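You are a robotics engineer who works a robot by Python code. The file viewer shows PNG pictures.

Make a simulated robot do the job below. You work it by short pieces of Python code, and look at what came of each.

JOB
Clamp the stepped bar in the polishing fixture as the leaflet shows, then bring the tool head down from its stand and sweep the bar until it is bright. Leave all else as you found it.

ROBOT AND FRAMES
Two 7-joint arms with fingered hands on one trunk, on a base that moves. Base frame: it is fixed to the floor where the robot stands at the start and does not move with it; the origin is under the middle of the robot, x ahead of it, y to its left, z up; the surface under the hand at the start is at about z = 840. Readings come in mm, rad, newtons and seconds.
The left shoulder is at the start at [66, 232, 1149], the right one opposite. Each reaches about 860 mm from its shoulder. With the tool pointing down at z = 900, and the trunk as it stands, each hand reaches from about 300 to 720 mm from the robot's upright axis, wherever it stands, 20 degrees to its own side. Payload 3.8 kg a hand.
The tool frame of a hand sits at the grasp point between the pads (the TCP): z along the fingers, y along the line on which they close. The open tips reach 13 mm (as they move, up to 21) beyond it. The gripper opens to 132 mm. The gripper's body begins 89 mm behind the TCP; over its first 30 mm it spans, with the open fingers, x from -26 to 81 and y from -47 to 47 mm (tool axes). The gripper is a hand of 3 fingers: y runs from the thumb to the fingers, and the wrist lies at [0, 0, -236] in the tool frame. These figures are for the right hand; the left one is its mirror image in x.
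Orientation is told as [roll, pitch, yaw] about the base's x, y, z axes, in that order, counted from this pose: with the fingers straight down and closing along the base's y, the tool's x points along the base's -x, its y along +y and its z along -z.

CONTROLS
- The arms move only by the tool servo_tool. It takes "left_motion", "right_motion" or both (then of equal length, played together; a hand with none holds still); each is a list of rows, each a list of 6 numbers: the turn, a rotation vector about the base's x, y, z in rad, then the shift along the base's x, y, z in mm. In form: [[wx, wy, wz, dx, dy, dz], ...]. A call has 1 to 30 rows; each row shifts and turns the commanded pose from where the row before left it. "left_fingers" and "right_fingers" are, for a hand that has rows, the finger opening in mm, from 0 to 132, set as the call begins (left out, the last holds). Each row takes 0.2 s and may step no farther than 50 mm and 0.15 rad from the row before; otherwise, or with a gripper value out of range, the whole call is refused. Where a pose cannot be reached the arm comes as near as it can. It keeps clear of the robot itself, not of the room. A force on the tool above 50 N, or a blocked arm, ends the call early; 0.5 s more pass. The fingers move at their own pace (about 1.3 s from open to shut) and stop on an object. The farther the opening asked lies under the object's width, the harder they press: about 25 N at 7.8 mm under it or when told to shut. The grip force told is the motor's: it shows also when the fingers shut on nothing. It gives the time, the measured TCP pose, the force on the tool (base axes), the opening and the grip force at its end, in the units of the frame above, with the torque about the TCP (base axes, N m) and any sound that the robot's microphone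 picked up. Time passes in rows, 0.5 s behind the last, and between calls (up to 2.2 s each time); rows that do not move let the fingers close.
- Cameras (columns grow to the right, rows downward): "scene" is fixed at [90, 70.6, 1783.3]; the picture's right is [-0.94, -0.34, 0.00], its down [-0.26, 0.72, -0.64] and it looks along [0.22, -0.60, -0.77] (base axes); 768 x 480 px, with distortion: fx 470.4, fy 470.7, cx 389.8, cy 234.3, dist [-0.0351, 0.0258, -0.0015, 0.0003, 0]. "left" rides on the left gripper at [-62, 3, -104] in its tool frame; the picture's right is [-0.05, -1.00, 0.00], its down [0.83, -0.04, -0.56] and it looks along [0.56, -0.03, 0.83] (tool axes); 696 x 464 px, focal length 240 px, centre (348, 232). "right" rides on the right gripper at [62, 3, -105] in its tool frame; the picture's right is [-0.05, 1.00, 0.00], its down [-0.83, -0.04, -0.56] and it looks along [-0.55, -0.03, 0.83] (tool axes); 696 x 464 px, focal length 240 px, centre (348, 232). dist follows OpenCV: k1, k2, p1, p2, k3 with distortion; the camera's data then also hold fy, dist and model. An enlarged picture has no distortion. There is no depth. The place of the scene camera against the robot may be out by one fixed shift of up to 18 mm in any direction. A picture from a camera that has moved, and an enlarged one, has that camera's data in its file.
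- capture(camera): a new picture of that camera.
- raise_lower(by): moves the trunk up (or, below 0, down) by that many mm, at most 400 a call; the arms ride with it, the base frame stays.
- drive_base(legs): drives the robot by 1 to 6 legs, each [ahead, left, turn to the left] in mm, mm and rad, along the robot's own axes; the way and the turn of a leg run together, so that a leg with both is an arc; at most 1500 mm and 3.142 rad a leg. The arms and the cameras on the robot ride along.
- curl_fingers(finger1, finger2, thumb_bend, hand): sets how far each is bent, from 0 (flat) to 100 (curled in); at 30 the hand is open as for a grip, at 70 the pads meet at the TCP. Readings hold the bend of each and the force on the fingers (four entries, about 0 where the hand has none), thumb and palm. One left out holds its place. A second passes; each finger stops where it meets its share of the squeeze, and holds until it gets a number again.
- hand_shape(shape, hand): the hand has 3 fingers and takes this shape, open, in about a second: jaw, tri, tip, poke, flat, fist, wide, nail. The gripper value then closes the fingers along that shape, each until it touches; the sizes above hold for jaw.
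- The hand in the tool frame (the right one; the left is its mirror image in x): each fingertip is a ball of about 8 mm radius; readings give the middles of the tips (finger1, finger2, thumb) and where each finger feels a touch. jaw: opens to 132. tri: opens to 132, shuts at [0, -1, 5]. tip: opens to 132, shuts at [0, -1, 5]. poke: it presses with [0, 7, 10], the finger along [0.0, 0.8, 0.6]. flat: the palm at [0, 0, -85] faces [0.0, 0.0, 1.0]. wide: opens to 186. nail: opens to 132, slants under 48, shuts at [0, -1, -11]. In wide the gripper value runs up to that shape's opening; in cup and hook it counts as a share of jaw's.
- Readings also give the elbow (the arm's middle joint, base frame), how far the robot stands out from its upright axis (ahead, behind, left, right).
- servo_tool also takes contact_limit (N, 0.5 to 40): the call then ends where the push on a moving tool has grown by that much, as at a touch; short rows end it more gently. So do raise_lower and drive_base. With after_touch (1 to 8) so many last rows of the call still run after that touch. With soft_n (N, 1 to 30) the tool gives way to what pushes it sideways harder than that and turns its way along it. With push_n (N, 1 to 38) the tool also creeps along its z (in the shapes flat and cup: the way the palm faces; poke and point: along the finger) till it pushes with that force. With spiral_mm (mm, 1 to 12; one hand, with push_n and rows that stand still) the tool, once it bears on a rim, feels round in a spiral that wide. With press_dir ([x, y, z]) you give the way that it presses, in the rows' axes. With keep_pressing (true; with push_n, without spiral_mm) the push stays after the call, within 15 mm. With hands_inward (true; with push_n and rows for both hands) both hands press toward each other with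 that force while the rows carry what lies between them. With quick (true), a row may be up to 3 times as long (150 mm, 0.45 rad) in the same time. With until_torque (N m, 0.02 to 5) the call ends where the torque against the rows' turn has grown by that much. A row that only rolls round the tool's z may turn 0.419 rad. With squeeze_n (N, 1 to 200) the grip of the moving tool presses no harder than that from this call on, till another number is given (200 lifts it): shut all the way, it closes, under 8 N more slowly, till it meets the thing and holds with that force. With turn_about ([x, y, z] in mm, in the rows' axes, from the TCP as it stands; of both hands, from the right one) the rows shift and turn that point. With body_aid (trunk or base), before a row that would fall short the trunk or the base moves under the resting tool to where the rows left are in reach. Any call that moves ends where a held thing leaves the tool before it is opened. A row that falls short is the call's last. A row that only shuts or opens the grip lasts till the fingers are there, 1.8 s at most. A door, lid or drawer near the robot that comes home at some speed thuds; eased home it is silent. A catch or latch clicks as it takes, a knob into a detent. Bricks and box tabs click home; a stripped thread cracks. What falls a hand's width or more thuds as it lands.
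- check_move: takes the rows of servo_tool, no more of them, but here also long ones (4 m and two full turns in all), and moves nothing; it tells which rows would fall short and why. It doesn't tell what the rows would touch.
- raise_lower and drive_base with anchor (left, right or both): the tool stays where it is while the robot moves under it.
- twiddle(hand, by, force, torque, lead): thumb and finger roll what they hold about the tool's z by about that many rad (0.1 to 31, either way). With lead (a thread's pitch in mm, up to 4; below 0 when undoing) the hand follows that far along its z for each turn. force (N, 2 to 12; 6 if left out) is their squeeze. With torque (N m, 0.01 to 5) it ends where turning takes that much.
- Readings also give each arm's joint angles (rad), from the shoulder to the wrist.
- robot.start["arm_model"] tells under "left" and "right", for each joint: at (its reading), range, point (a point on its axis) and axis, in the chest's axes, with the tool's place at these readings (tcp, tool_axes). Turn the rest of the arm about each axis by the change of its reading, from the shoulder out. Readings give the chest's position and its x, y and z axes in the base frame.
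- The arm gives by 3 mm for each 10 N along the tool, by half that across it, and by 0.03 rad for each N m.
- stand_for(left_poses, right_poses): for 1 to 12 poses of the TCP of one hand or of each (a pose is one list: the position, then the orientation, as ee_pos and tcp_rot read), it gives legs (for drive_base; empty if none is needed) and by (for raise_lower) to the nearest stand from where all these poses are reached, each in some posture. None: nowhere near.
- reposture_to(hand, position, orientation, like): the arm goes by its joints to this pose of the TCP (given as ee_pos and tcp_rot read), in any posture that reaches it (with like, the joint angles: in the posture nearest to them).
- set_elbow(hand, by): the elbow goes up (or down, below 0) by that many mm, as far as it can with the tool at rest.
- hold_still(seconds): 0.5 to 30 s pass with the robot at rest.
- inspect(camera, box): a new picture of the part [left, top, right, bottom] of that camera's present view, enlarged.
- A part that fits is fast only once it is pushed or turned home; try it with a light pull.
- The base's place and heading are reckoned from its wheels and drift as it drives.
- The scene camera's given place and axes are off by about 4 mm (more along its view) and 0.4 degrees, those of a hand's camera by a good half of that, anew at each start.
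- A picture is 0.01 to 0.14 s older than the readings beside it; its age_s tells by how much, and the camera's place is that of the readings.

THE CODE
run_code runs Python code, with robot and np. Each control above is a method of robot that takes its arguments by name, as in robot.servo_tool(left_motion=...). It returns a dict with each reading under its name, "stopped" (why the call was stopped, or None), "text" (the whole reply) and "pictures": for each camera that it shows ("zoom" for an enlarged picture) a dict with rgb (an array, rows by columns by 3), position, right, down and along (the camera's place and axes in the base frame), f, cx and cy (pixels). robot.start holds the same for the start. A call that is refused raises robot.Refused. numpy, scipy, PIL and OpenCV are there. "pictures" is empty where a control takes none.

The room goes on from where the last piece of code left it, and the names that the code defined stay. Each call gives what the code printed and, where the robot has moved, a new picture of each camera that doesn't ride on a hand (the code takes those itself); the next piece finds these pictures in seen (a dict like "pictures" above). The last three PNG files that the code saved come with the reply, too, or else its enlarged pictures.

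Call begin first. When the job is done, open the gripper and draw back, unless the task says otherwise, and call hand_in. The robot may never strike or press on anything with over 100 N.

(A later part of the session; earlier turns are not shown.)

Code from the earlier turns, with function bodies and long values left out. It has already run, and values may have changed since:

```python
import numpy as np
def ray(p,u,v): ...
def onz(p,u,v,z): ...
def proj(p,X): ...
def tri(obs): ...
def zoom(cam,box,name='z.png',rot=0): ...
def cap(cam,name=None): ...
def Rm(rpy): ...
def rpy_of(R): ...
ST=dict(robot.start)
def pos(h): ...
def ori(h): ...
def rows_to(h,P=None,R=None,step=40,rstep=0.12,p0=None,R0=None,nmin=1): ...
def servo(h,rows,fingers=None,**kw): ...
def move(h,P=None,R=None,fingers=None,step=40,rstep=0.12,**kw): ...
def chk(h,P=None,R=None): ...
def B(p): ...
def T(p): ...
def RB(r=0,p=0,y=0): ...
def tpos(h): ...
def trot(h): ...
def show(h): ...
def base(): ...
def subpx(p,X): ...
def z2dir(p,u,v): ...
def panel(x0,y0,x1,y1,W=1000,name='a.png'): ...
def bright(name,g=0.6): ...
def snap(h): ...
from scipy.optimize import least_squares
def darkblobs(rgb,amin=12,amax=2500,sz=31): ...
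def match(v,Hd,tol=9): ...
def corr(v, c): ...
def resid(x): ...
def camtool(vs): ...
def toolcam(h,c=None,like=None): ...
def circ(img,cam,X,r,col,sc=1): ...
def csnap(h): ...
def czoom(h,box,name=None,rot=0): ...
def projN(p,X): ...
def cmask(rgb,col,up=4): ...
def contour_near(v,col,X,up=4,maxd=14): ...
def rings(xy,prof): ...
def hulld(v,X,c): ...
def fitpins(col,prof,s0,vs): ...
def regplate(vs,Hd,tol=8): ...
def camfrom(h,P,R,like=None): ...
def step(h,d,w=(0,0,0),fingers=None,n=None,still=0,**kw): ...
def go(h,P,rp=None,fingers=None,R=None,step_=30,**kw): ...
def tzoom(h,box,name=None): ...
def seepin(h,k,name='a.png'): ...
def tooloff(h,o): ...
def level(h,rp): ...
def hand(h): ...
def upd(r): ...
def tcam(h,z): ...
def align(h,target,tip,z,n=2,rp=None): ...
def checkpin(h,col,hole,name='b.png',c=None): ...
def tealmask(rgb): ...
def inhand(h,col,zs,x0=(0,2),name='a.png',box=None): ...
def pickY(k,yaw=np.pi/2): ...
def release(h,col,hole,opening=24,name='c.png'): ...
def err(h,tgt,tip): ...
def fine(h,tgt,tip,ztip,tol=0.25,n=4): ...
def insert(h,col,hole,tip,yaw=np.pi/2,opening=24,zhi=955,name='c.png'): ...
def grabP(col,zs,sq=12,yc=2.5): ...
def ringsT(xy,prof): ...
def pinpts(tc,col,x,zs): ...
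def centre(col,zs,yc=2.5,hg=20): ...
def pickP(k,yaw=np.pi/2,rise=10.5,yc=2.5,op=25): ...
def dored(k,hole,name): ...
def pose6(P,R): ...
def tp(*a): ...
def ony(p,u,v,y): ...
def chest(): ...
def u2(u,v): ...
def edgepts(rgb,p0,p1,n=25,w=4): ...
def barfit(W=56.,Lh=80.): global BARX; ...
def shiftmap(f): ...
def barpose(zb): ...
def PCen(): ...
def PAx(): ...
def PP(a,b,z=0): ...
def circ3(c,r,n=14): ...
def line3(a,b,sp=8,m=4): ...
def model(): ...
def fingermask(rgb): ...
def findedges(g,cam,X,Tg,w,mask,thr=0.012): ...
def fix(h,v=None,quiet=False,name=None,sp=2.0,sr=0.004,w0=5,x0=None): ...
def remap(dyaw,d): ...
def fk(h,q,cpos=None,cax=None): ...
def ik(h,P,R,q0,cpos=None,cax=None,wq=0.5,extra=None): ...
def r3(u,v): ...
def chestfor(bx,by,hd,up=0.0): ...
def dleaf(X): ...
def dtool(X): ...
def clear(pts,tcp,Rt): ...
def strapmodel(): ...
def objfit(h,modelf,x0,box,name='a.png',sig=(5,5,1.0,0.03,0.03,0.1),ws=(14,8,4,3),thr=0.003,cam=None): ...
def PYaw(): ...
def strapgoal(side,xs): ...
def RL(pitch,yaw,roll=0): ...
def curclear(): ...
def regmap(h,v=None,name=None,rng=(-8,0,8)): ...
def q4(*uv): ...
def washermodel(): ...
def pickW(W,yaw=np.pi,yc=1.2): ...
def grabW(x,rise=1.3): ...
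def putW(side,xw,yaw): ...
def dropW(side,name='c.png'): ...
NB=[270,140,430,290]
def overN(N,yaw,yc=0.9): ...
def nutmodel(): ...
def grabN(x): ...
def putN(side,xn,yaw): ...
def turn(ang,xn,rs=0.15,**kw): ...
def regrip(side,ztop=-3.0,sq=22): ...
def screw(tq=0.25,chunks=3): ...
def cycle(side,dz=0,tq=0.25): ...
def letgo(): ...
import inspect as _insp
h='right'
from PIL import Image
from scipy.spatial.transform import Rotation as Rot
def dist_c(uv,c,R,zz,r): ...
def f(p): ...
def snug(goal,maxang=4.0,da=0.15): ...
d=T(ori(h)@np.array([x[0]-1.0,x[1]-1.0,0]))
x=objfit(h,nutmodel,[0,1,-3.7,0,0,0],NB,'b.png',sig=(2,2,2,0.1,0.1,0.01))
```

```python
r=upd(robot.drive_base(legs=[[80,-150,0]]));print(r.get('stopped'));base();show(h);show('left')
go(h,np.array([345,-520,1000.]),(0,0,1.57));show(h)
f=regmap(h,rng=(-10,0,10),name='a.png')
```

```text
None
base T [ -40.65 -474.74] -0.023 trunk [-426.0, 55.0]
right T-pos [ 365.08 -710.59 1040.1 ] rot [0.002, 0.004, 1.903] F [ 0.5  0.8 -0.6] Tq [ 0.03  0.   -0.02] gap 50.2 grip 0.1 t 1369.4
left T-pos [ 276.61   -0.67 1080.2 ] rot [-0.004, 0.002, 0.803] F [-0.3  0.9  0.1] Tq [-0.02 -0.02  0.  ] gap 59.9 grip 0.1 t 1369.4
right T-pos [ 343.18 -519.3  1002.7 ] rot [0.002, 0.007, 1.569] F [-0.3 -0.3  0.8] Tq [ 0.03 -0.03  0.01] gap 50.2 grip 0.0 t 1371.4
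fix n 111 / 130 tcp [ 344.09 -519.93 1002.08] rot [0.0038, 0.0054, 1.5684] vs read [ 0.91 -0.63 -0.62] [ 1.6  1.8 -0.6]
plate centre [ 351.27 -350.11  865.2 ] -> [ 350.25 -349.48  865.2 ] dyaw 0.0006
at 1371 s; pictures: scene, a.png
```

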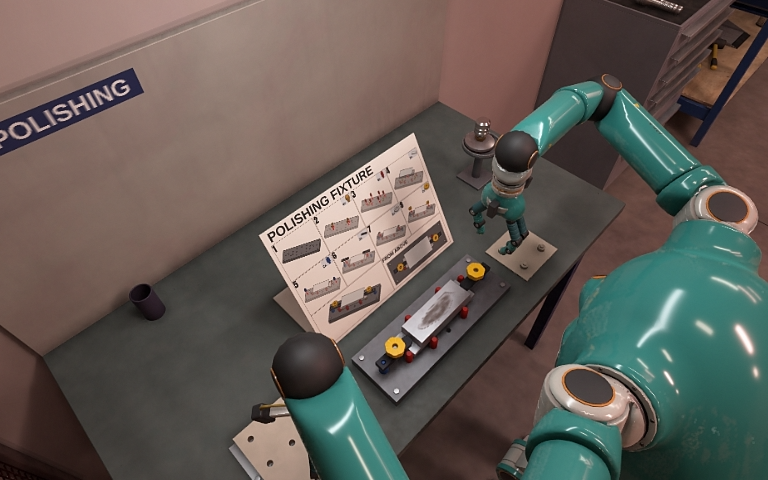

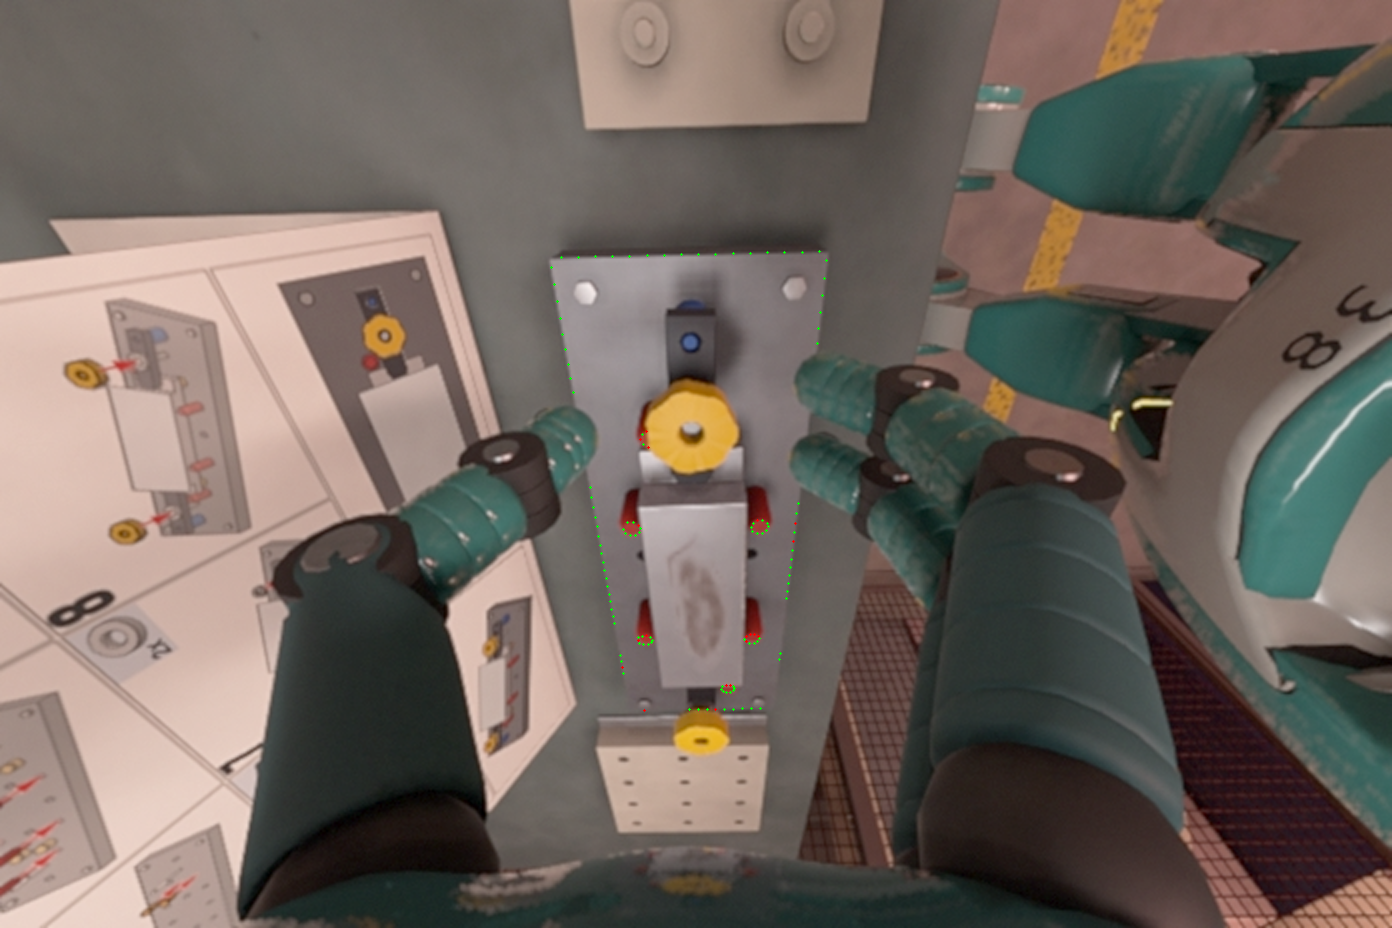

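```python
shiftmap(f)
PREF=np.array([351,-420,1020.])
go(h,PREF,(0,0,1.57),fingers=110)
cref=fix(h);vref=snap(h);zref=zoom(h,[290,170,410,330],'c.png')
go(h,np.array([360,-680,1040.]),(0,0,0.8))
R1=RL(-0.45,0);chk(h,B(np.array([430,-795,1000.])),R1)
go(h,np.array([430,-795,1000.]),R=R1);show(h);print(ST['right_joint angles'])
vt1=snap(h);Image.fromarray(vt1['rgb']).save('a.png')
```

```text
fix n 106 / 137 tcp [ 350.97 -419.29 1018.76] rot [-0.0023, -0.0104, 1.5689] vs read [-0.88 -0.24 -0.74] [2.4 0.6 0.9]
every row is in reach
right fingertips at the last pose, as now bent (base frame): [[88.0, -839.0, 989.0], [108.0, -848.0, 1000.0], [46.0, -959.0, 997.0]]
right T-pos [ 432.26 -793.83 1000.4 ] rot [-0.003, -0.456, 0.002] F [ 0.4 -0.2 -0.4] Tq [ 0.02 -0.02  0.02] gap 110.1 grip 0.0 t 1377.2
[1.681, 1.744, -1.138, 2.248, -1.66, 1.255, 2.536]
at 1377 s; pictures: scene, c.png, a.png
```

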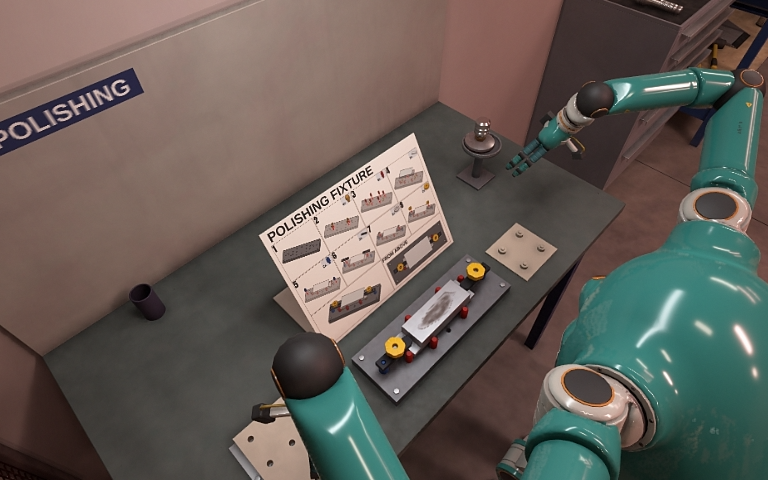

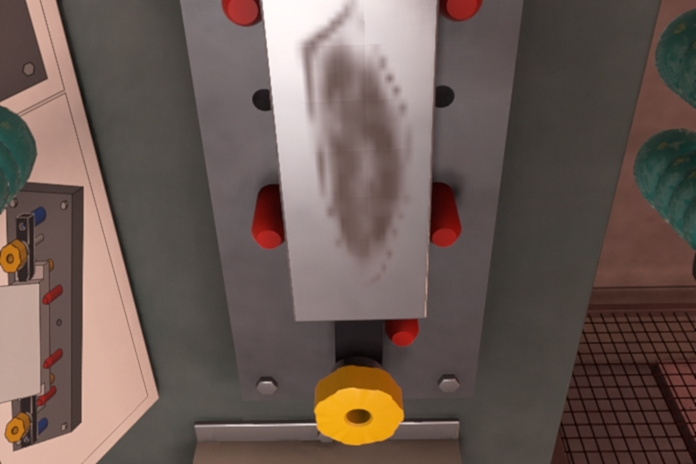

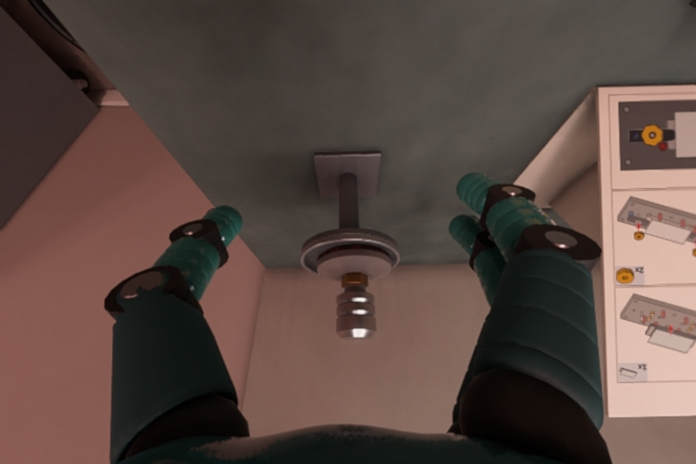

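```python
def savez(z,name,g=0.6,rot=0):
    im=Image.fromarray(((z['rgb']/255.)**g*255).astype(np.uint8))
    if rot: im=im.rotate(rot,expand=True)
    im.save(name)
zt1=tzoom(h,[280,215,425,345],None);z=zoom(h,[280,215,425,345],None);savez(z,'a.png');zt1['rgb']=z['rgb']
R2=RL(0,0.0)
go(h,np.array([470,-795,1085.]),R=R2)
go(h,np.array([520,-795,1085.]),R=R2);show(h);print(ST['right_joint angles'])
vt2=snap(h);savez(vt2,'b.png')
z=zoom(h,[275,150,425,290],None);zt2=camfrom(h,pos(h),ori(h),z);zt2['rgb']=z['rgb'];savez(z,'c.png')
```

```text
right T-pos [ 520.76 -794.83 1084.9 ] rot [0.0, -0.003, 0.002] F [ 0.3 -0.1  0. ] Tq [-0.02  0.02  0.  ] gap 110.1 grip 0.0 t 1379.6
[1.953, 1.206, -1.168, 1.279, -1.407, 1.871, 2.098]
at 1380 s; pictures: scene, a.png, b.png, c.png
```

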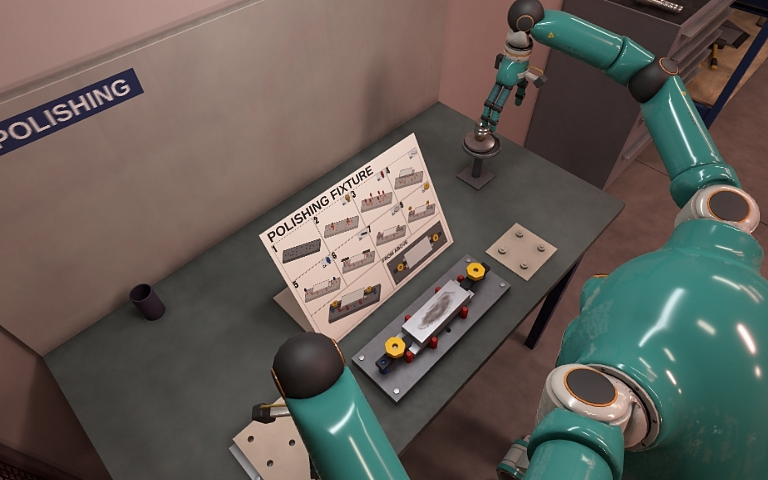

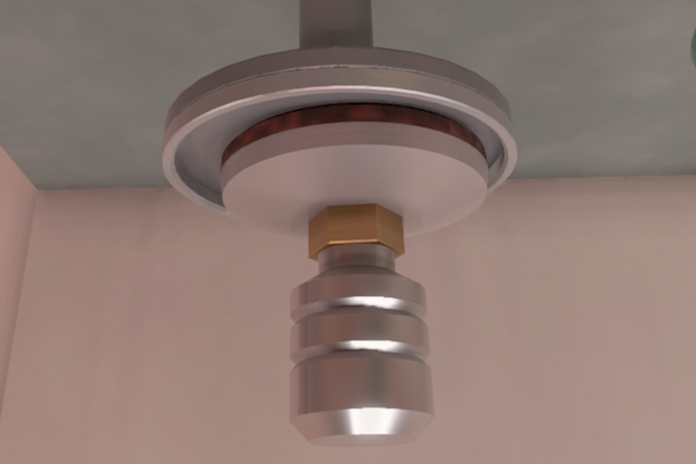

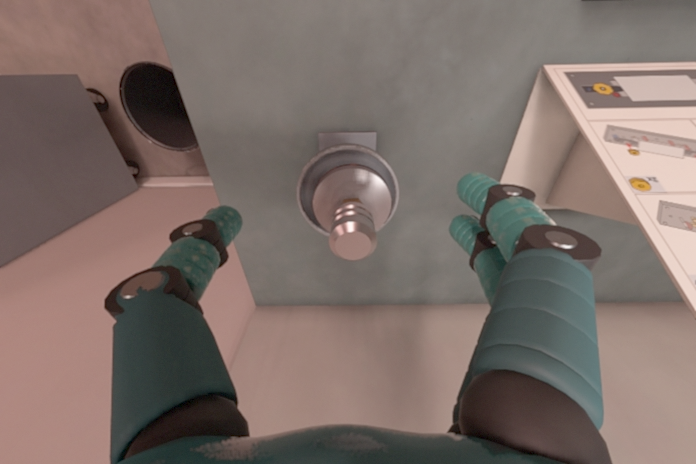

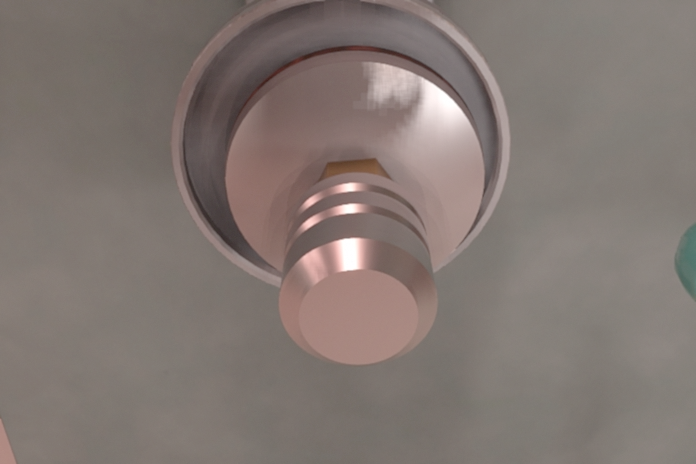

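```python
def ray(c,u,v):
    d=np.array(c['along'])+(u-c['cx'])/c['f']*np.array(c['right'])+(v-c['cy'])/c['f']*np.array(c['down']);return T(np.array(c['position'])),T(d)
C={'top':[(zt2,[(299,316),(418,316),(358,270),(358,364)]),(zt1,[(363,435),(306,442),(419,440)])],
 'cham':[(zt2,[(279,300),(438,300),(356,238)]),(zt1,[(362,408),(290,423),(435,417)])],
 'disc':[(zt2,[(226,175),(484,175),(355,51),(262,88),(448,88)]),(zt1,[(355,144),(222,190),(489,180),(270,155),(440,153)])],
 'dish':[(zt2,[(171,140),(510,140),(230,264),(200,53),(480,53)]),(zt1,[(342,85),(162,160),(519,152),(220,105),(470,106)])]}
keys=list(C)
th=np.linspace(0,2*np.pi,720)
def cdist(c,pts,cx,cy,r,z):
    X=np.array([B(np.array([cx+r*np.cos(t),cy+r*np.sin(t),z])) for t in th[::3]]);q=projN(c,X);out=[]
    for p in pts:
        d=np.linalg.norm(q-p,axis=1);i=d.argmin();tg=q[(i+1)%len(q)]-q[i-1];n=np.array([tg[1],-tg[0]])/np.linalg.norm(tg);out.append((p-q[i])@n)
    return out
def f(p):
    out=[]
    for i,k in enumerate(keys):
        cx,cy=(p[2],p[3]) if k=='dish' else (p[0],p[1])
        for c,pts in C[k]: out+=cdist(c,np.array(pts,float),cx,cy,p[4+2*i],p[5+2*i])
    return np.array(out)
s=least_squares(f,[570,-795,567,-797,14,1039,18,1034,40,970,53,960],diff_step=1e-4);print(s.x.round(1));print(s.fun.round(1))
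TA=s.x[:2];DISH=s.x[2:4]
# near-side heights from the side view
for nm,(u,v),r in [('g1',(360,347),16.5),('g1lo',(360,340),18),('g1hi',(360,355),18),('g2',(358,302),16.5),('sh_hi',(358,273),18),('hex top',(355,237),13),('hex bot',(355,204),13),('disc bot',(354,122),s.x[8]),('pad bot',(354,103),s.x[8])]:
    o,d=ray(zt1,u,v);t=(TA[0]-r-o[0])/d[0];print(nm,(o+t*d).round(1))
```

```text
[ 570.8 -792.1  566.9 -796.3   14.  1039.8   18.9 1034.4   39.6  973.7   52.1  965.9]
[-0.6  2.1  3.1 -0.8 -0.6 -0.8 -3.4 -1.2  0.8  2.3 -0.7  0.3 -1.8  1.8  4.  -4.9 -2.9 -0.3  1.7  3.  -1.9  0.1  1.2  0.2  2.3 -1.6 -2.1  0.3 -0.   2.8 -2.1
 -0.  -0. ]
g1 [ 554.3 -791.4 1019.5]
g1lo [ 552.8 -791.4 1018.2]
g1hi [ 552.8 -791.5 1021.8]
g2 [ 554.3 -791.6 1008.3]
sh_hi [ 552.8 -791.3 1001.2]
hex top [ 557.8 -791.9  989.8]
hex bot [ 557.8 -791.6  980.3]
disc bot [ 531.1 -791.   968. ]
pad bot [ 531.1 -790.8  962.5]
at 1380 s; pictures: none, as the robot has not moved
```

```python
for yw in (1.0,2.1,np.pi):
    go(h,np.array([540,-793,1085.]),(0,0,yw),fingers=64)
go(h,np.array([TA[0],TA[1],1075.]),(0,0,np.pi));show(h);print(ST['right_joint angles'])
chk(h,B(np.r_[TA,1013]),RB(0,0,np.pi))
def toolmodel():
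    F=[circ3([0,0,0],14.0,40),circ3([0,0,5.4],18.9,48)]
    X,Tg=circ3([0,0,66.1],39.6,90);k=X[:,0]>-12;F.append((X[k],Tg[k]))
    return np.vstack([f[0] for f in F]),np.vstack([f[1] for f in F]),np.concatenate([[i]*len(f[0]) for i,f in enumerate(F)])
x=objfit(h,toolmodel,[0,0,35.2,0,0,0],[260,90,440,260],'a.png',sig=(4,4,2,0.01,0.01,0.01),ws=(20,12,6,3))
print(T(pos(h)+ori(h)@x[:3]))
v=snap(h);savez(v,'b.png')
```

```text
right T-pos [ 570.29 -792.43 1074.6 ] rot [-0.002, -0.001, -3.137] F [-0.1 -0.3 -0.5] Tq [-0.01  0.02 -0.04] gap 63.4 grip 0.1 t 1387.5
[1.993, 1.04, -1.23, 0.965, -1.464, 1.848, -1.206]
every row is in reach
right fingertips at the last pose, as now bent (base frame): [[193.0, -997.0, 1009.0], [171.0, -987.0, 1009.0], [215.0, -918.0, 1010.0]]
obj [ 1.8   0.5  35.19] [0.006, 0.011, -0.0] in 128 / 138
[ 572.05 -792.86 1039.41]
at 1388 s; pictures: scene, a.png, b.png
```

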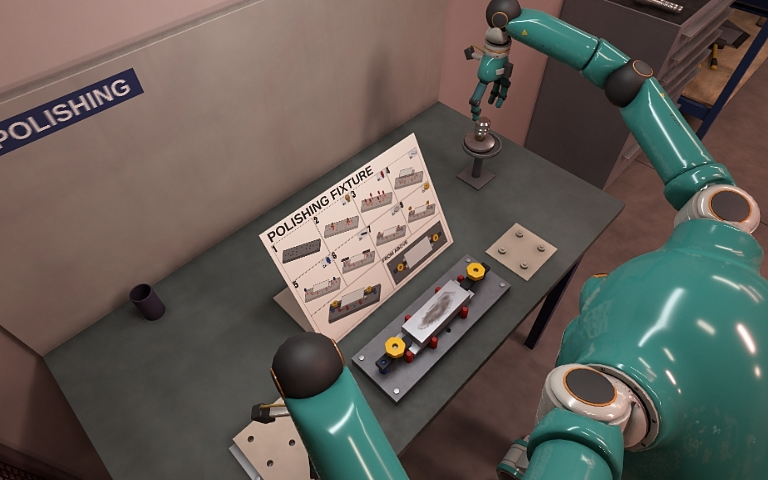

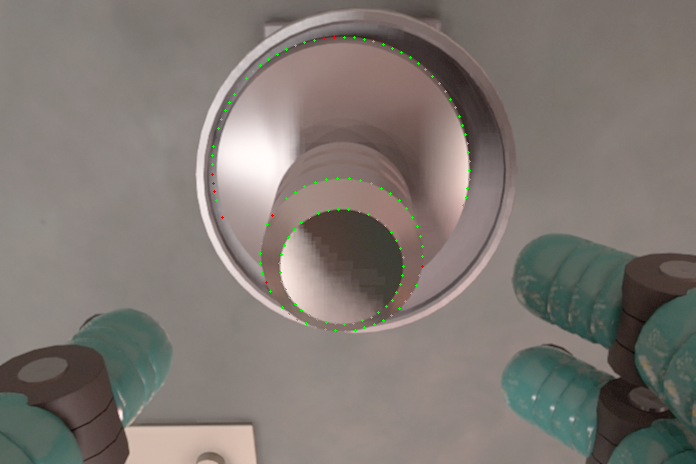

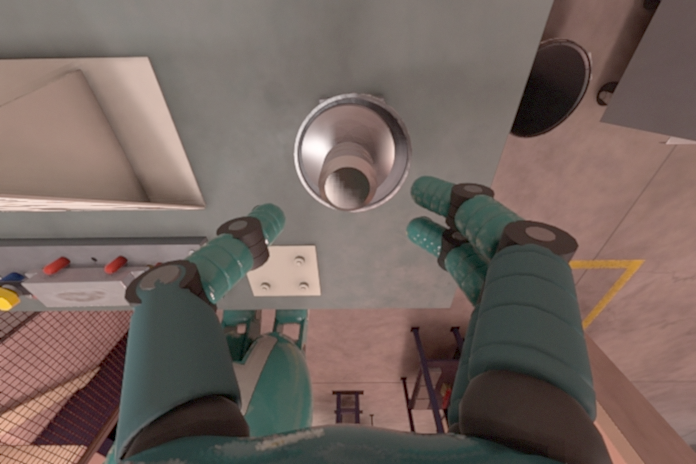

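```python
d=T(ori(h)@np.array([x[0],x[1]-1.0,0]))
step(h,[d[0],d[1],-30],n=3)
r=step(h,[0,0,-31.5],n=8,contact_limit=4);print(r.get('stopped'));show(h)
TB=[250,130,450,380]
x=objfit(h,toolmodel,[0,1,-26.3,0,0,0],TB,'a.png',sig=(4,4,2,0.01,0.01,0.01),ws=(20,12,6,3));hand(h)
```

```text
None
right T-pos [ 571.88 -791.83 1014.5 ] rot [-0.001, -0.001, -3.137] F [-1.  -0.2 -0.5] Tq [-0.    0.01 -0.01] gap 63.4 grip 0.1 t 1390.5
obj [ -0.07   0.41 -24.57] [-0.001, -0.005, 0.0] in 113 / 119
 tips [[11.8, 40.0, 5.5], [-12.0, 39.4, 5.3], [-0.5, -41.4, 4.1]] ff [0.1, 0.0, 0.0, 0.0, 0.0, 0.1] touch None
at 1391 s; pictures: scene, a.png
```

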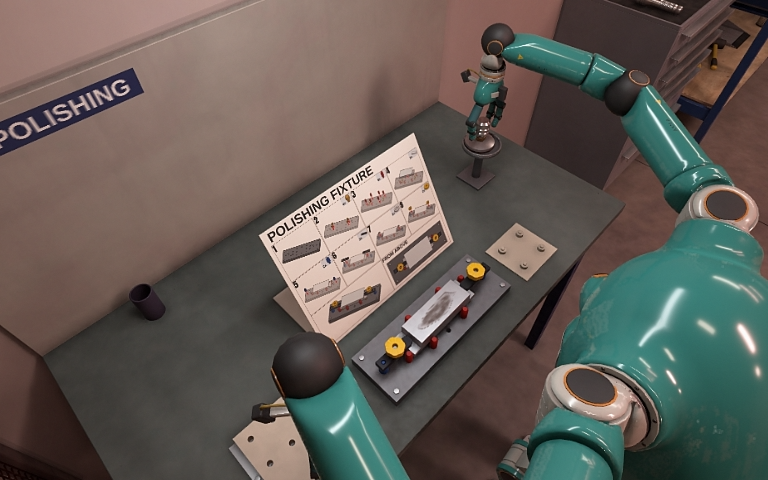

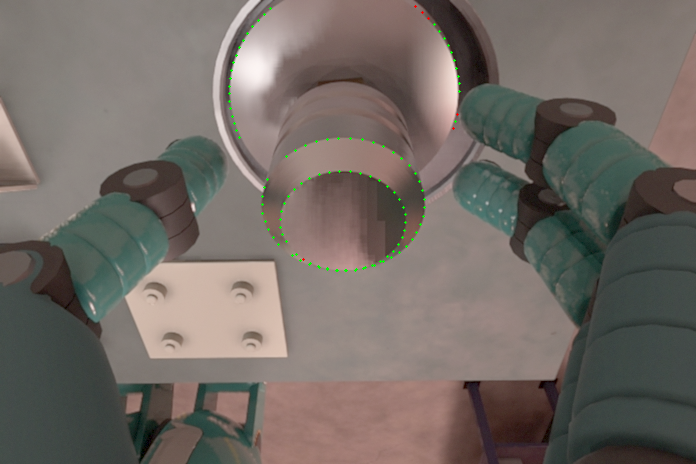

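```python
step(h,[0,0.5,-2.2],n=1,still=1)
servo(h,[[0]*6]*3,44)
servo(h,[[0]*6]*4,0,squeeze_n=200);upd(robot.hold_still(seconds=1.5));show(h);hand(h)
x=objfit(h,toolmodel,[0,1,-26.8,0,0,0],TB,'a.png',sig=(4,4,2,0.03,0.03,0.01),ws=(20,12,6,3))
PGRIP=tpos(h).copy();xgrip=x.copy();RGRIP=ori(h).copy()
r=step(h,[0,0,5],n=5,still=1);print(r.get('stopped'));upd(robot.hold_still(seconds=1.0));show(h);hand(h)
x=objfit(h,toolmodel,x,TB,'b.png',sig=(4,4,2,0.03,0.03,0.01),ws=(20,12,6,3))
```

```text
right T-pos [ 572.61 -791.5  1012.1 ] rot [0.001, -0.001, -3.137] F [ 0.7 -0.8 -0.8] Tq [-0.09 -0.03  0.  ] gap 27.4 grip 25.3 t 1396.1
 tips [[12.0, 20.2, 5.7], [-11.5, 20.1, 5.5], [0.2, -22.0, 2.9]] ff [10.1, 11.9, 0.1, 0.0, 21.3, 0.0] touch [[9.0, 17.1, 5.9], [-8.8, 17.2, 5.8], [-1.2, -16.0, 4.4]]
obj [ -0.81   1.06 -26.72] [0.001, -0.009, -0.0] in 102 / 103
None
right T-pos [ 573.24 -791.44 1016.  ] rot [-0.003, -0.001, -3.137] F [-0.4 -0.1 -4.1] Tq [-0.02  0.   -0.02] gap 27.3 grip 24.8 t 1398.7
 tips [[12.0, 20.2, 5.7], [-11.5, 20.1, 5.5], [0.6, -21.0, 3.6]] ff [9.7, 11.1, 0.0, 0.1, 21.0, 0.1] touch [[9.3, 16.5, 5.9], [-9.2, 16.2, 6.7], [-1.3, -16.6, 3.8]]
obj [ -0.9    1.71 -26.45] [0.018, -0.007, 0.0] in 100 / 105
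at 1399 s; pictures: scene, a.png, b.png
```

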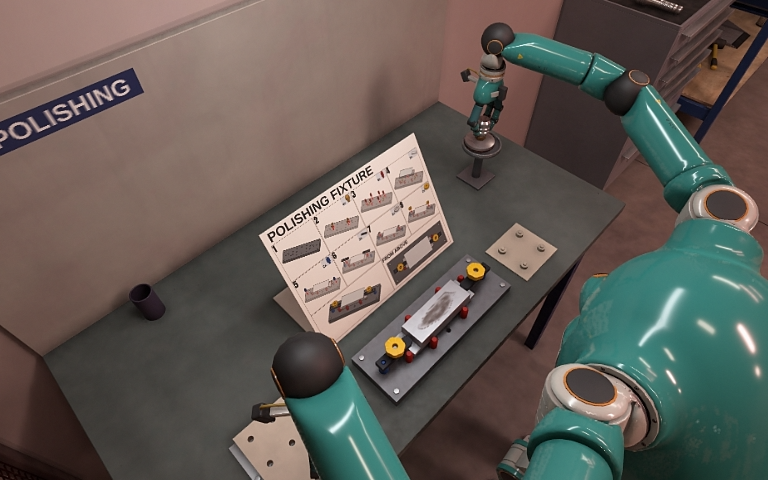

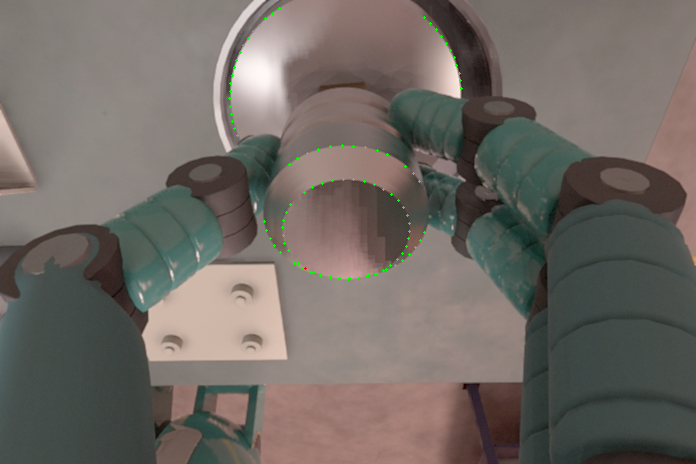

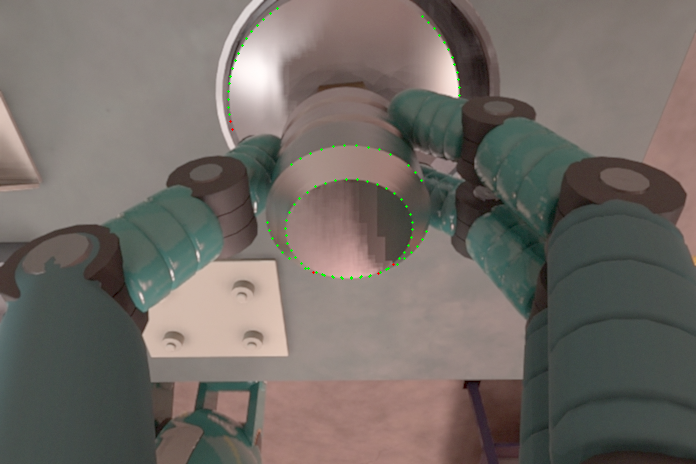

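```python
TB=[250,100,450,340]
ok=True
r=step(h,[0,0,24],n=5,still=1);ok=not r.get('stopped');show(h)
x=objfit(h,toolmodel,x,TB,None,sig=(4,4,2,0.03,0.03,0.01),ws=(12,6,3))
PC=PCen()
if ok and abs(x[2]+26.5)<1.5:
    for P in ([440,-770,1040],[350,-660,1020],[PC[0],-520,1005],[PC[0],PC[1],1000]):
        r=go(h,np.array(P,float),(0,0,np.pi),step_=15);show(h)
        if r.get('stopped'): break
    x=objfit(h,toolmodel,x,TB,'a.png',sig=(4,4,2,0.03,0.03,0.01),ws=(12,6,3))
    c=fix(h,name='b.png');print(ST['right_joint angles'])
```

```text
right T-pos [ 572.48 -790.47 1040.2 ] rot [-0.003, 0.001, -3.137] F [ 0.4 -0.1 -4. ] Tq [-0.03  0.01 -0.02] gap 27.3 grip 24.9 t 1400.0
obj [ -1.05   1.72 -26.28] [0.017, -0.004, 0.0] in 118 / 120
right T-pos [ 440.36 -770.28 1040.  ] rot [0.008, -0.003, 3.137] F [ 0.2  1.1 -3.6] Tq [0.01 0.01 0.01] gap 27.2 grip 25.2 t 1402.4
right T-pos [ 348.67 -659.87 1020.9 ] rot [-0.002, 0.005, -3.137] F [-0.3  0.5 -4. ] Tq [-0.02  0.   -0.02] gap 27.1 grip 25.0 t 1404.8
right T-pos [ 349.85 -521.25 1004.8 ] rot [-0.001, -0.001, 3.138] F [-0.1 -0.8 -3.9] Tq [ 0.01 -0.03  0.03] gap 27.1 grip 25.0 t 1407.5
right T-pos [ 351.09 -348.42  999.7 ] rot [0.001, 0.001, -3.139] F [-0.6 -0.5 -4.3] Tq [ 0.01 -0.01 -0.02] gap 26.6 grip 25.6 t 1410.5
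obj [ -0.74   2.52 -26.08] [0.035, -0.007, 0.0] in 96 / 104
fix n 100 / 125 tcp [ 349.7  -349.64  999.75] rot [0.0013, 0.002, -3.1395] vs read [-1.39 -1.22  0.05] [-0.3 -1.  -0.3]
[2.183, 0.354, -1.293, 1.51, -1.319, 1.59, 0.037]
at 1410 s; pictures: scene, a.png, b.png
```

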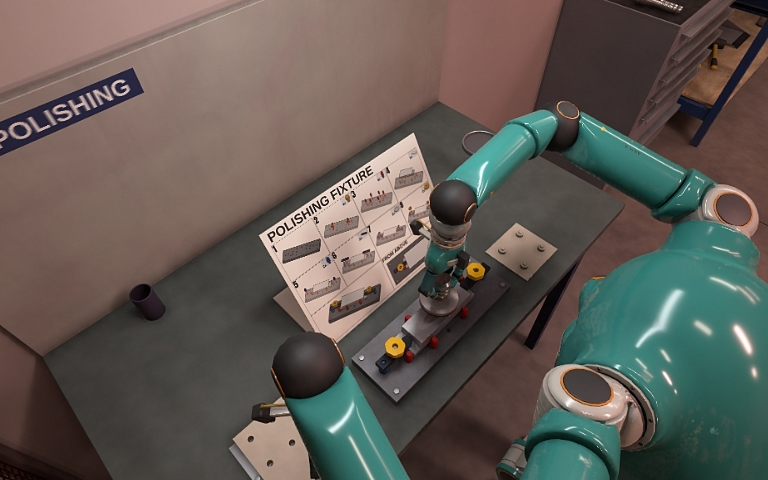

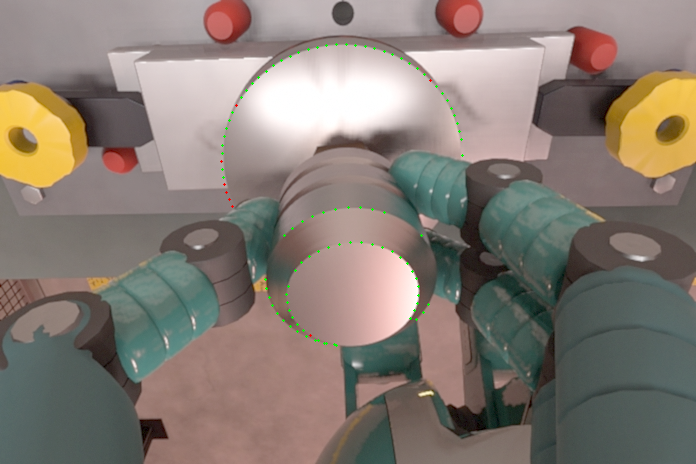

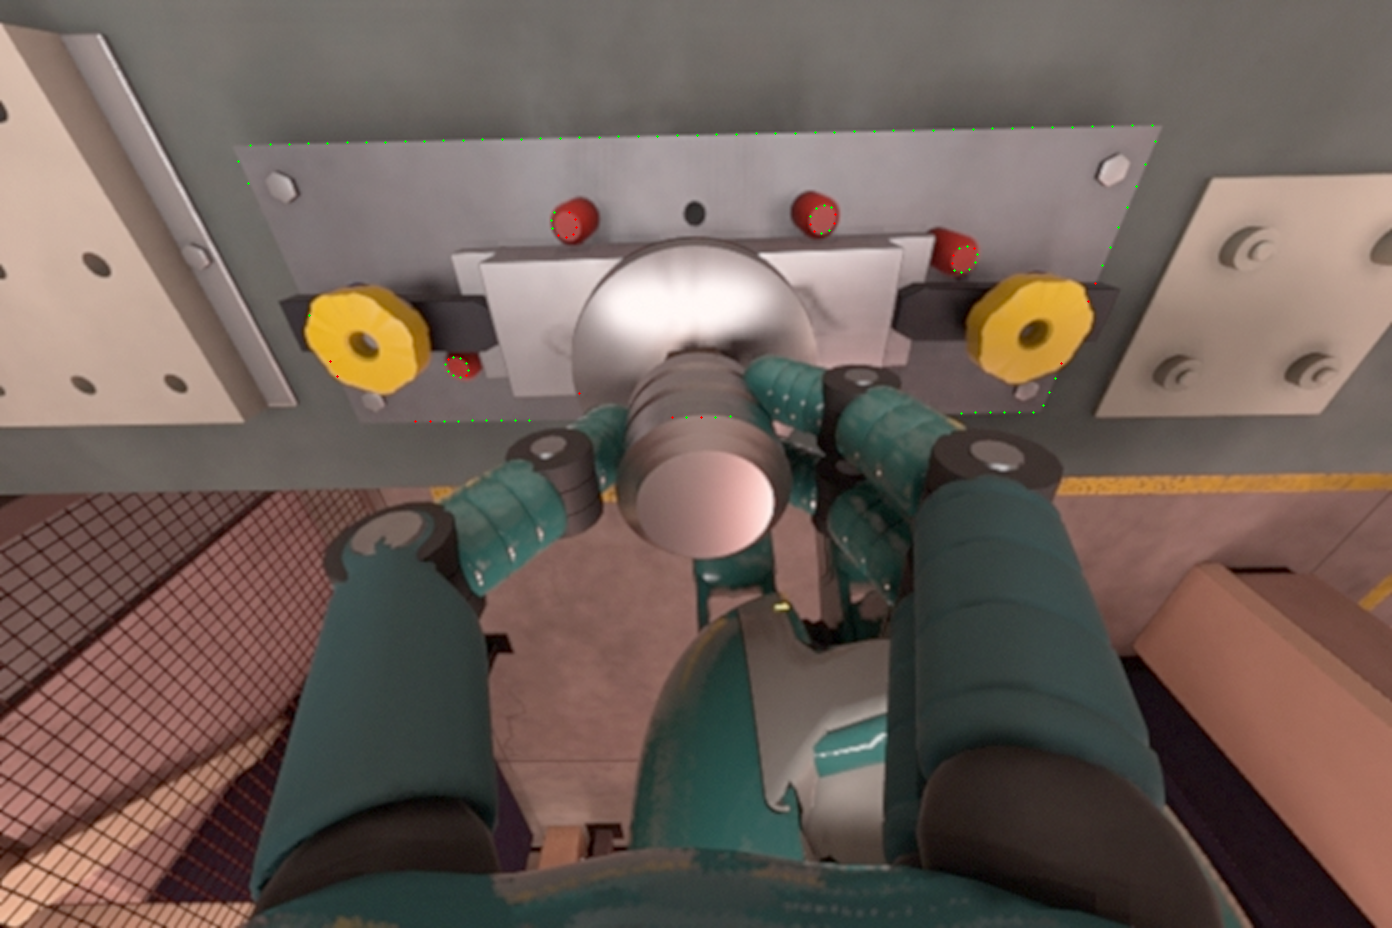

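```python
padT=x[:3]+Rot.from_rotvec(x[3:]).as_matrix()@[0,0,78.5];print(padT)
e,zt,c=err(h,PC,padT);print(e,zt)
step(h,[e[0],e[1],-(zt-909.6-6)],n=4,still=1)
r=step(h,[0,0,-12],n=16,contact_limit=3.0);print(r.get('stopped'));show(h)
e,zt,c=err(h,PC,padT);print(e,zt)
r=servo(h,[[0]*6]*8,push_n=6);show(h);hand(h);print(r['text'])
x=objfit(h,toolmodel,x,TB,'a.png',sig=(4,4,2,0.03,0.03,0.01),ws=(12,6,3))
```

```text
[-1.25 -0.24 52.37]
[1.65 0.06] 947.3685590509708
STOPPED: stopped in row 8 (right hand): the force on the tool changed by as much as was asked; the commanded pose now lies on the row's line, as far along as the tool got
stopped in row 8 (right hand): the force on the tool changed by as much as was asked; the commanded pose now lies on the row's line, as far along as the tool got
right T-pos [ 352.22 -347.04  963.8 ] rot [0.006, -0.002, -3.137] F [ 0.4 -0.6 -1.6] Tq [-0.06 -0.01  0.02] gap 26.8 grip 24.8 t 1413.8
[ 0.25 -1.05] 912.4141189239374
right T-pos [ 352.26 -347.13  963.3 ] rot [0.006, -0.002, -3.137] F [-0.4  2.7  0.4] Tq [-0.09  0.04 -0.02] gap 27.3 grip 25.2 t 1415.8
 tips [[12.6, 20.5, 3.7], [-11.5, 20.1, 5.5], [0.6, -21.0, 3.6]] ff [11.9, 12.0, 0.1, 0.1, 24.4, 0.1] touch [[9.0, 14.9, 5.5], [-8.7, 15.7, 6.6], [-1.1, -15.9, 4.8]]
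time: 1415.8
left_ee_pos: [253.1, -113.0, 1079.2]
left_tcp_rot: [-0.004, 0.002, 0.383]
left_ft_force: [-0.5, -0.8, 0.3]
left_mean force: [0.04, -0.03, -0.01]
left_wrist_torque: [-0.03, 0.03, -0.03]
left_finger_gap: 59.9
left_grasp_force: 0.1
left_shape: jaw
left_bend: [52.0, 52.0, 52.0]
left_finger forces: [0.1, 0.0, 0.0, 0.0, 0.1, 0.1]
left_fingertips: [[-11.7, 38.4, 4.9], [11.6, 38.2, 5.7], [0.4, -38.7, 4.0]]
left_joint angles: [1.67, 2.246, -1.061, 2.009, -1.084, 1.723, -0.485]
left_elbow: [13.3, 57.0, 1253.1]
right_ee_pos: [180.1, -460.6, 963.3]
right_tcp_rot: [0.006, -0.002, 2.726]
right_ft_force: [0.7, 2.6, 0.4]
right_mean force: [1.19, 0.7, 1.32]
right_wrist_torque: [-0.07, 0.07, -0.02]
right_finger_gap: 27.3
right_grasp_force: 25.2
right_shape: jaw
right_bend: [63.0, 62.0, 62.0]
right_finger forces: [11.9, 12.0, 0.1, 0.1, 24.4, 0.1]
right_fingertips: [[12.6, 20.5, 3.7], [-11.5, 20.1, 5.5], [0.6, -21.0, 3.6]]
right_touch: [[9.0, 14.9, 5.5], [-8.7, 15.7, 6.6], [-1.1, -15.9, 4.8]]
right_joint angles: [2.133, 0.337, -1.335, 1.525, -1.37, 1.543, 0.045]
right_elbow: [45.6, -728.4, 1204.3]
right joints allow a turn about the tool's z of: [3.665, -2.967]
trunk travel left (down, up): [-424.0, 57.0]
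robot x, y, heading: [-230.8, -417.1, -0.443]
stands out: [474.0, 280.0, 602.0, 306.0]
chest position: [-204.5, -425.8, 1127.4]
chest axes: [[0.848, -0.4022, -0.3452], [0.4285, 0.9035, -0.0002], [0.312, -0.1478, 0.9385]]
obj [ -0.77   1.49 -26.18] [0.016, -0.009, -0.0] in 92 / 102
at 1416 s; pictures: scene, a.png
```

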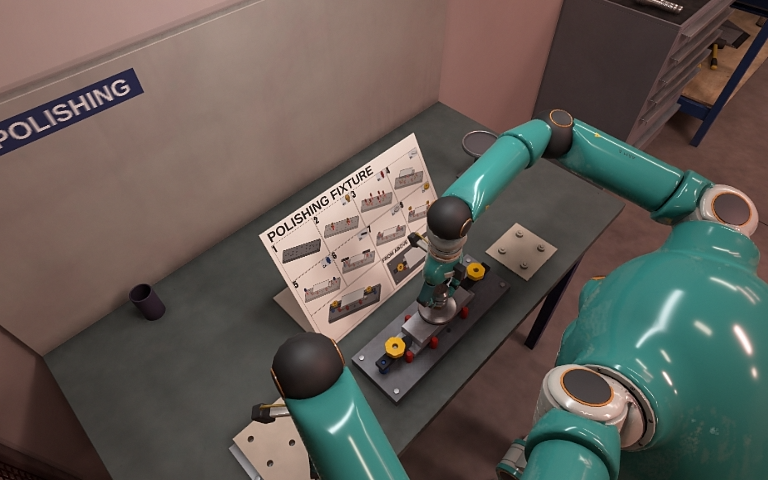

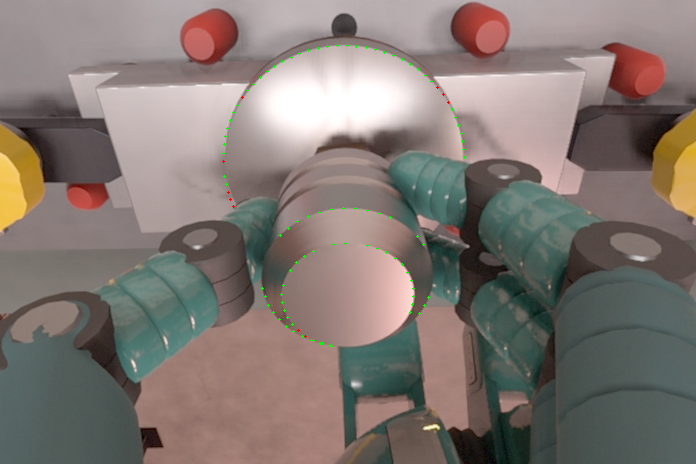

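```python
UY=np.array([np.cos(PYaw()),np.sin(PYaw()),0.]);print(UY)
P0=tpos(h).copy()+[0.25,-1.05,0]
def spos(): return float((tpos(h)-P0)@UY)
def sweep_to(s,push,stepmm=8,lat=0.0,still=0):
    tgt=P0+UY*s+np.array([UY[1],-UY[0],0])*lat
    d=tgt-tpos(h);d[2]=0;n=max(1,int(np.ceil(np.linalg.norm(d)/stepmm)))
    r=servo(h,[np.r_[0,0,0,B(d)/n]]*n+[[0]*6]*still,push_n=push);show(h);return r
for s_ in (20,40,0,-40):
    r=sweep_to(s_,8,6)
    x=objfit(h,toolmodel,x,TB,'a.png' if s_==40 else 'b.png',sig=(4,4,2,0.06,0.06,0.01),ws=(20,12,6,3))
    if r.get('stopped'): break
hand(h)
```

```text
[0.03 1.   0.  ]
right T-pos [ 353.56 -331.65  964.5 ] rot [0.009, -0.003, -3.139] F [ 0.1 -1.8  2.8] Tq [-0.17 -0.03  0.02] gap 27.3 grip 25.1 t 1417.0
obj [ -0.79   1.62 -26.16] [0.011, -0.009, -0.0] in 96 / 103
right T-pos [ 353.91 -307.41  963.3 ] rot [0.009, -0.001, -3.139] F [ 1.  -2.6  3.1] Tq [-0.14  0.01  0.01] gap 27.3 grip 25.0 t 1418.3
obj [ -0.74   1.6  -26.22] [0.01, -0.01, -0.0] in 95 / 103
right T-pos [ 352.54 -344.82  962.7 ] rot [0.001, -0.001, -3.137] F [0.7 2.9 4.4] Tq [-0.1 -0.   0. ] gap 27.7 grip 25.1 t 1420.1
obj [ -0.67   1.09 -26.39] [0.003, -0.011, -0.0] in 95 / 104
right T-pos [ 350.52 -388.1   964.8 ] rot [0.001, -0.001, -3.137] F [0.7 1.8 4.4] Tq [-0.1   0.01 -0.01] gap 27.7 grip 25.4 t 1422.1
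obj [ -0.73   1.12 -26.27] [0.005, -0.011, -0.0] in 85 / 98
 tips [[12.1, 19.0, 4.3], [-11.5, 20.1, 5.5], [0.6, -21.0, 3.6]] ff [11.9, 13.7, 0.0, 0.0, 25.2, 0.0] touch [[9.2, 15.2, 4.4], [-10.0, 16.0, 5.0], [-0.8, -16.7, 4.1]]
at 1422 s; pictures: scene, a.png, b.png
```

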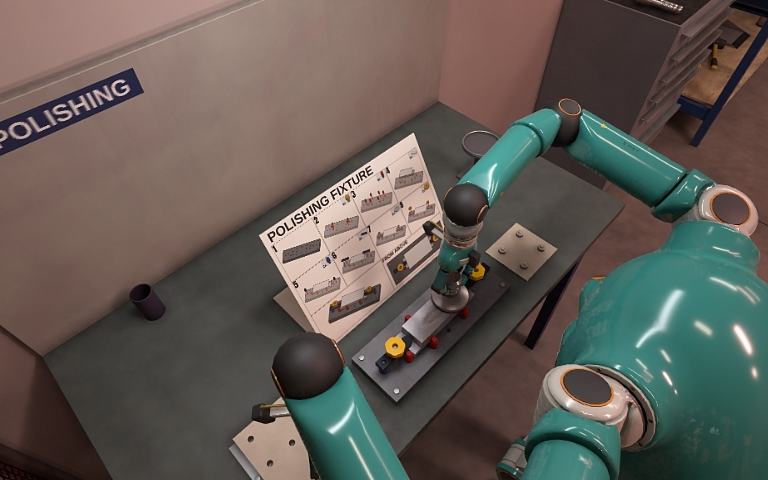

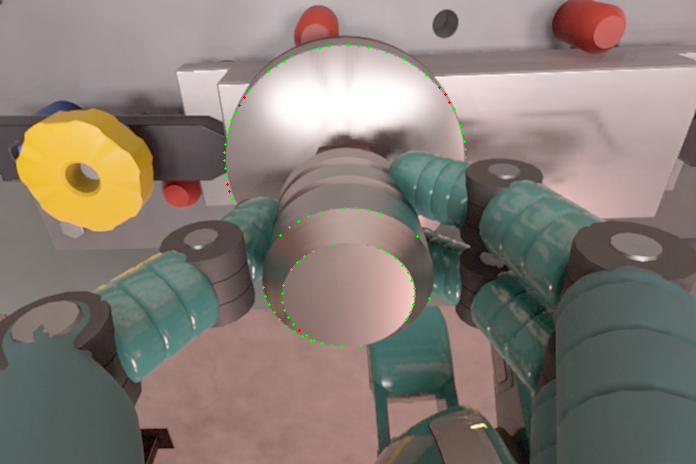

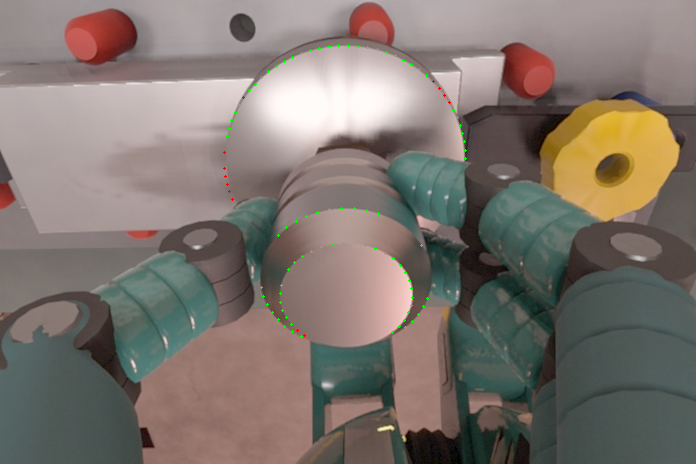

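```python
def strokes(n,A=52,push=9,stepmm=10,lat=0.0):
    for i in range(n):
        for s_ in (A,-A):
            r=sweep_to(s_,push,stepmm,lat)
            if r.get('stopped'): return False
    return True
ok=strokes(2)
x=objfit(h,toolmodel,x,TB,None,sig=(4,4,2,0.06,0.06,0.01),ws=(20,12,6,3))
def lookbar(name='a.png'):
    r=step(h,[0,0,40],n=5)
    go(h,np.array([P0[0],-500,1010.]),(0,0,np.pi),step_=15);show(h)
    z=zoom('scene',[395,270,480,355],name)
lookbar()
v=snap(h);savez(v,'b.png',0.8)
```

```text
right T-pos [ 353.57 -297.59  963.3 ] rot [0.006, -0.002, -3.138] F [-0.1 -3.1  5.6] Tq [-0.14  0.    0.01] gap 27.5 grip 24.9 t 1424.5
right T-pos [ 352.82 -396.93  965.  ] rot [0.003, 0.001, -3.135] F [-0.9  2.9  4.5] Tq [-0.12  0.01  0.  ] gap 27.5 grip 24.7 t 1427.2
right T-pos [ 353.72 -300.37  964.4 ] rot [0.01, -0.002, -3.138] F [-0.7 -2.2  5.9] Tq [-0.21  0.01 -0.01] gap 27.4 grip 24.9 t 1429.8
right T-pos [ 349.82 -397.83  964.1 ] rot [0.004, 0.002, -3.137] F [1.3 2.4 5.6] Tq [-0.14  0.   -0.01] gap 27.5 grip 25.1 t 1432.3
obj [ -0.99   1.82 -25.88] [0.011, -0.012, -0.0] in 85 / 101
right T-pos [ 353.98 -499.36 1011.2 ] rot [0.001, 0.001, 3.136] F [-0.6 -0.5 -3.5] Tq [0.   0.02 0.  ] gap 26.9 grip 24.8 t 1435.6
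at 1436 s; pictures: scene, a.png, b.png
```

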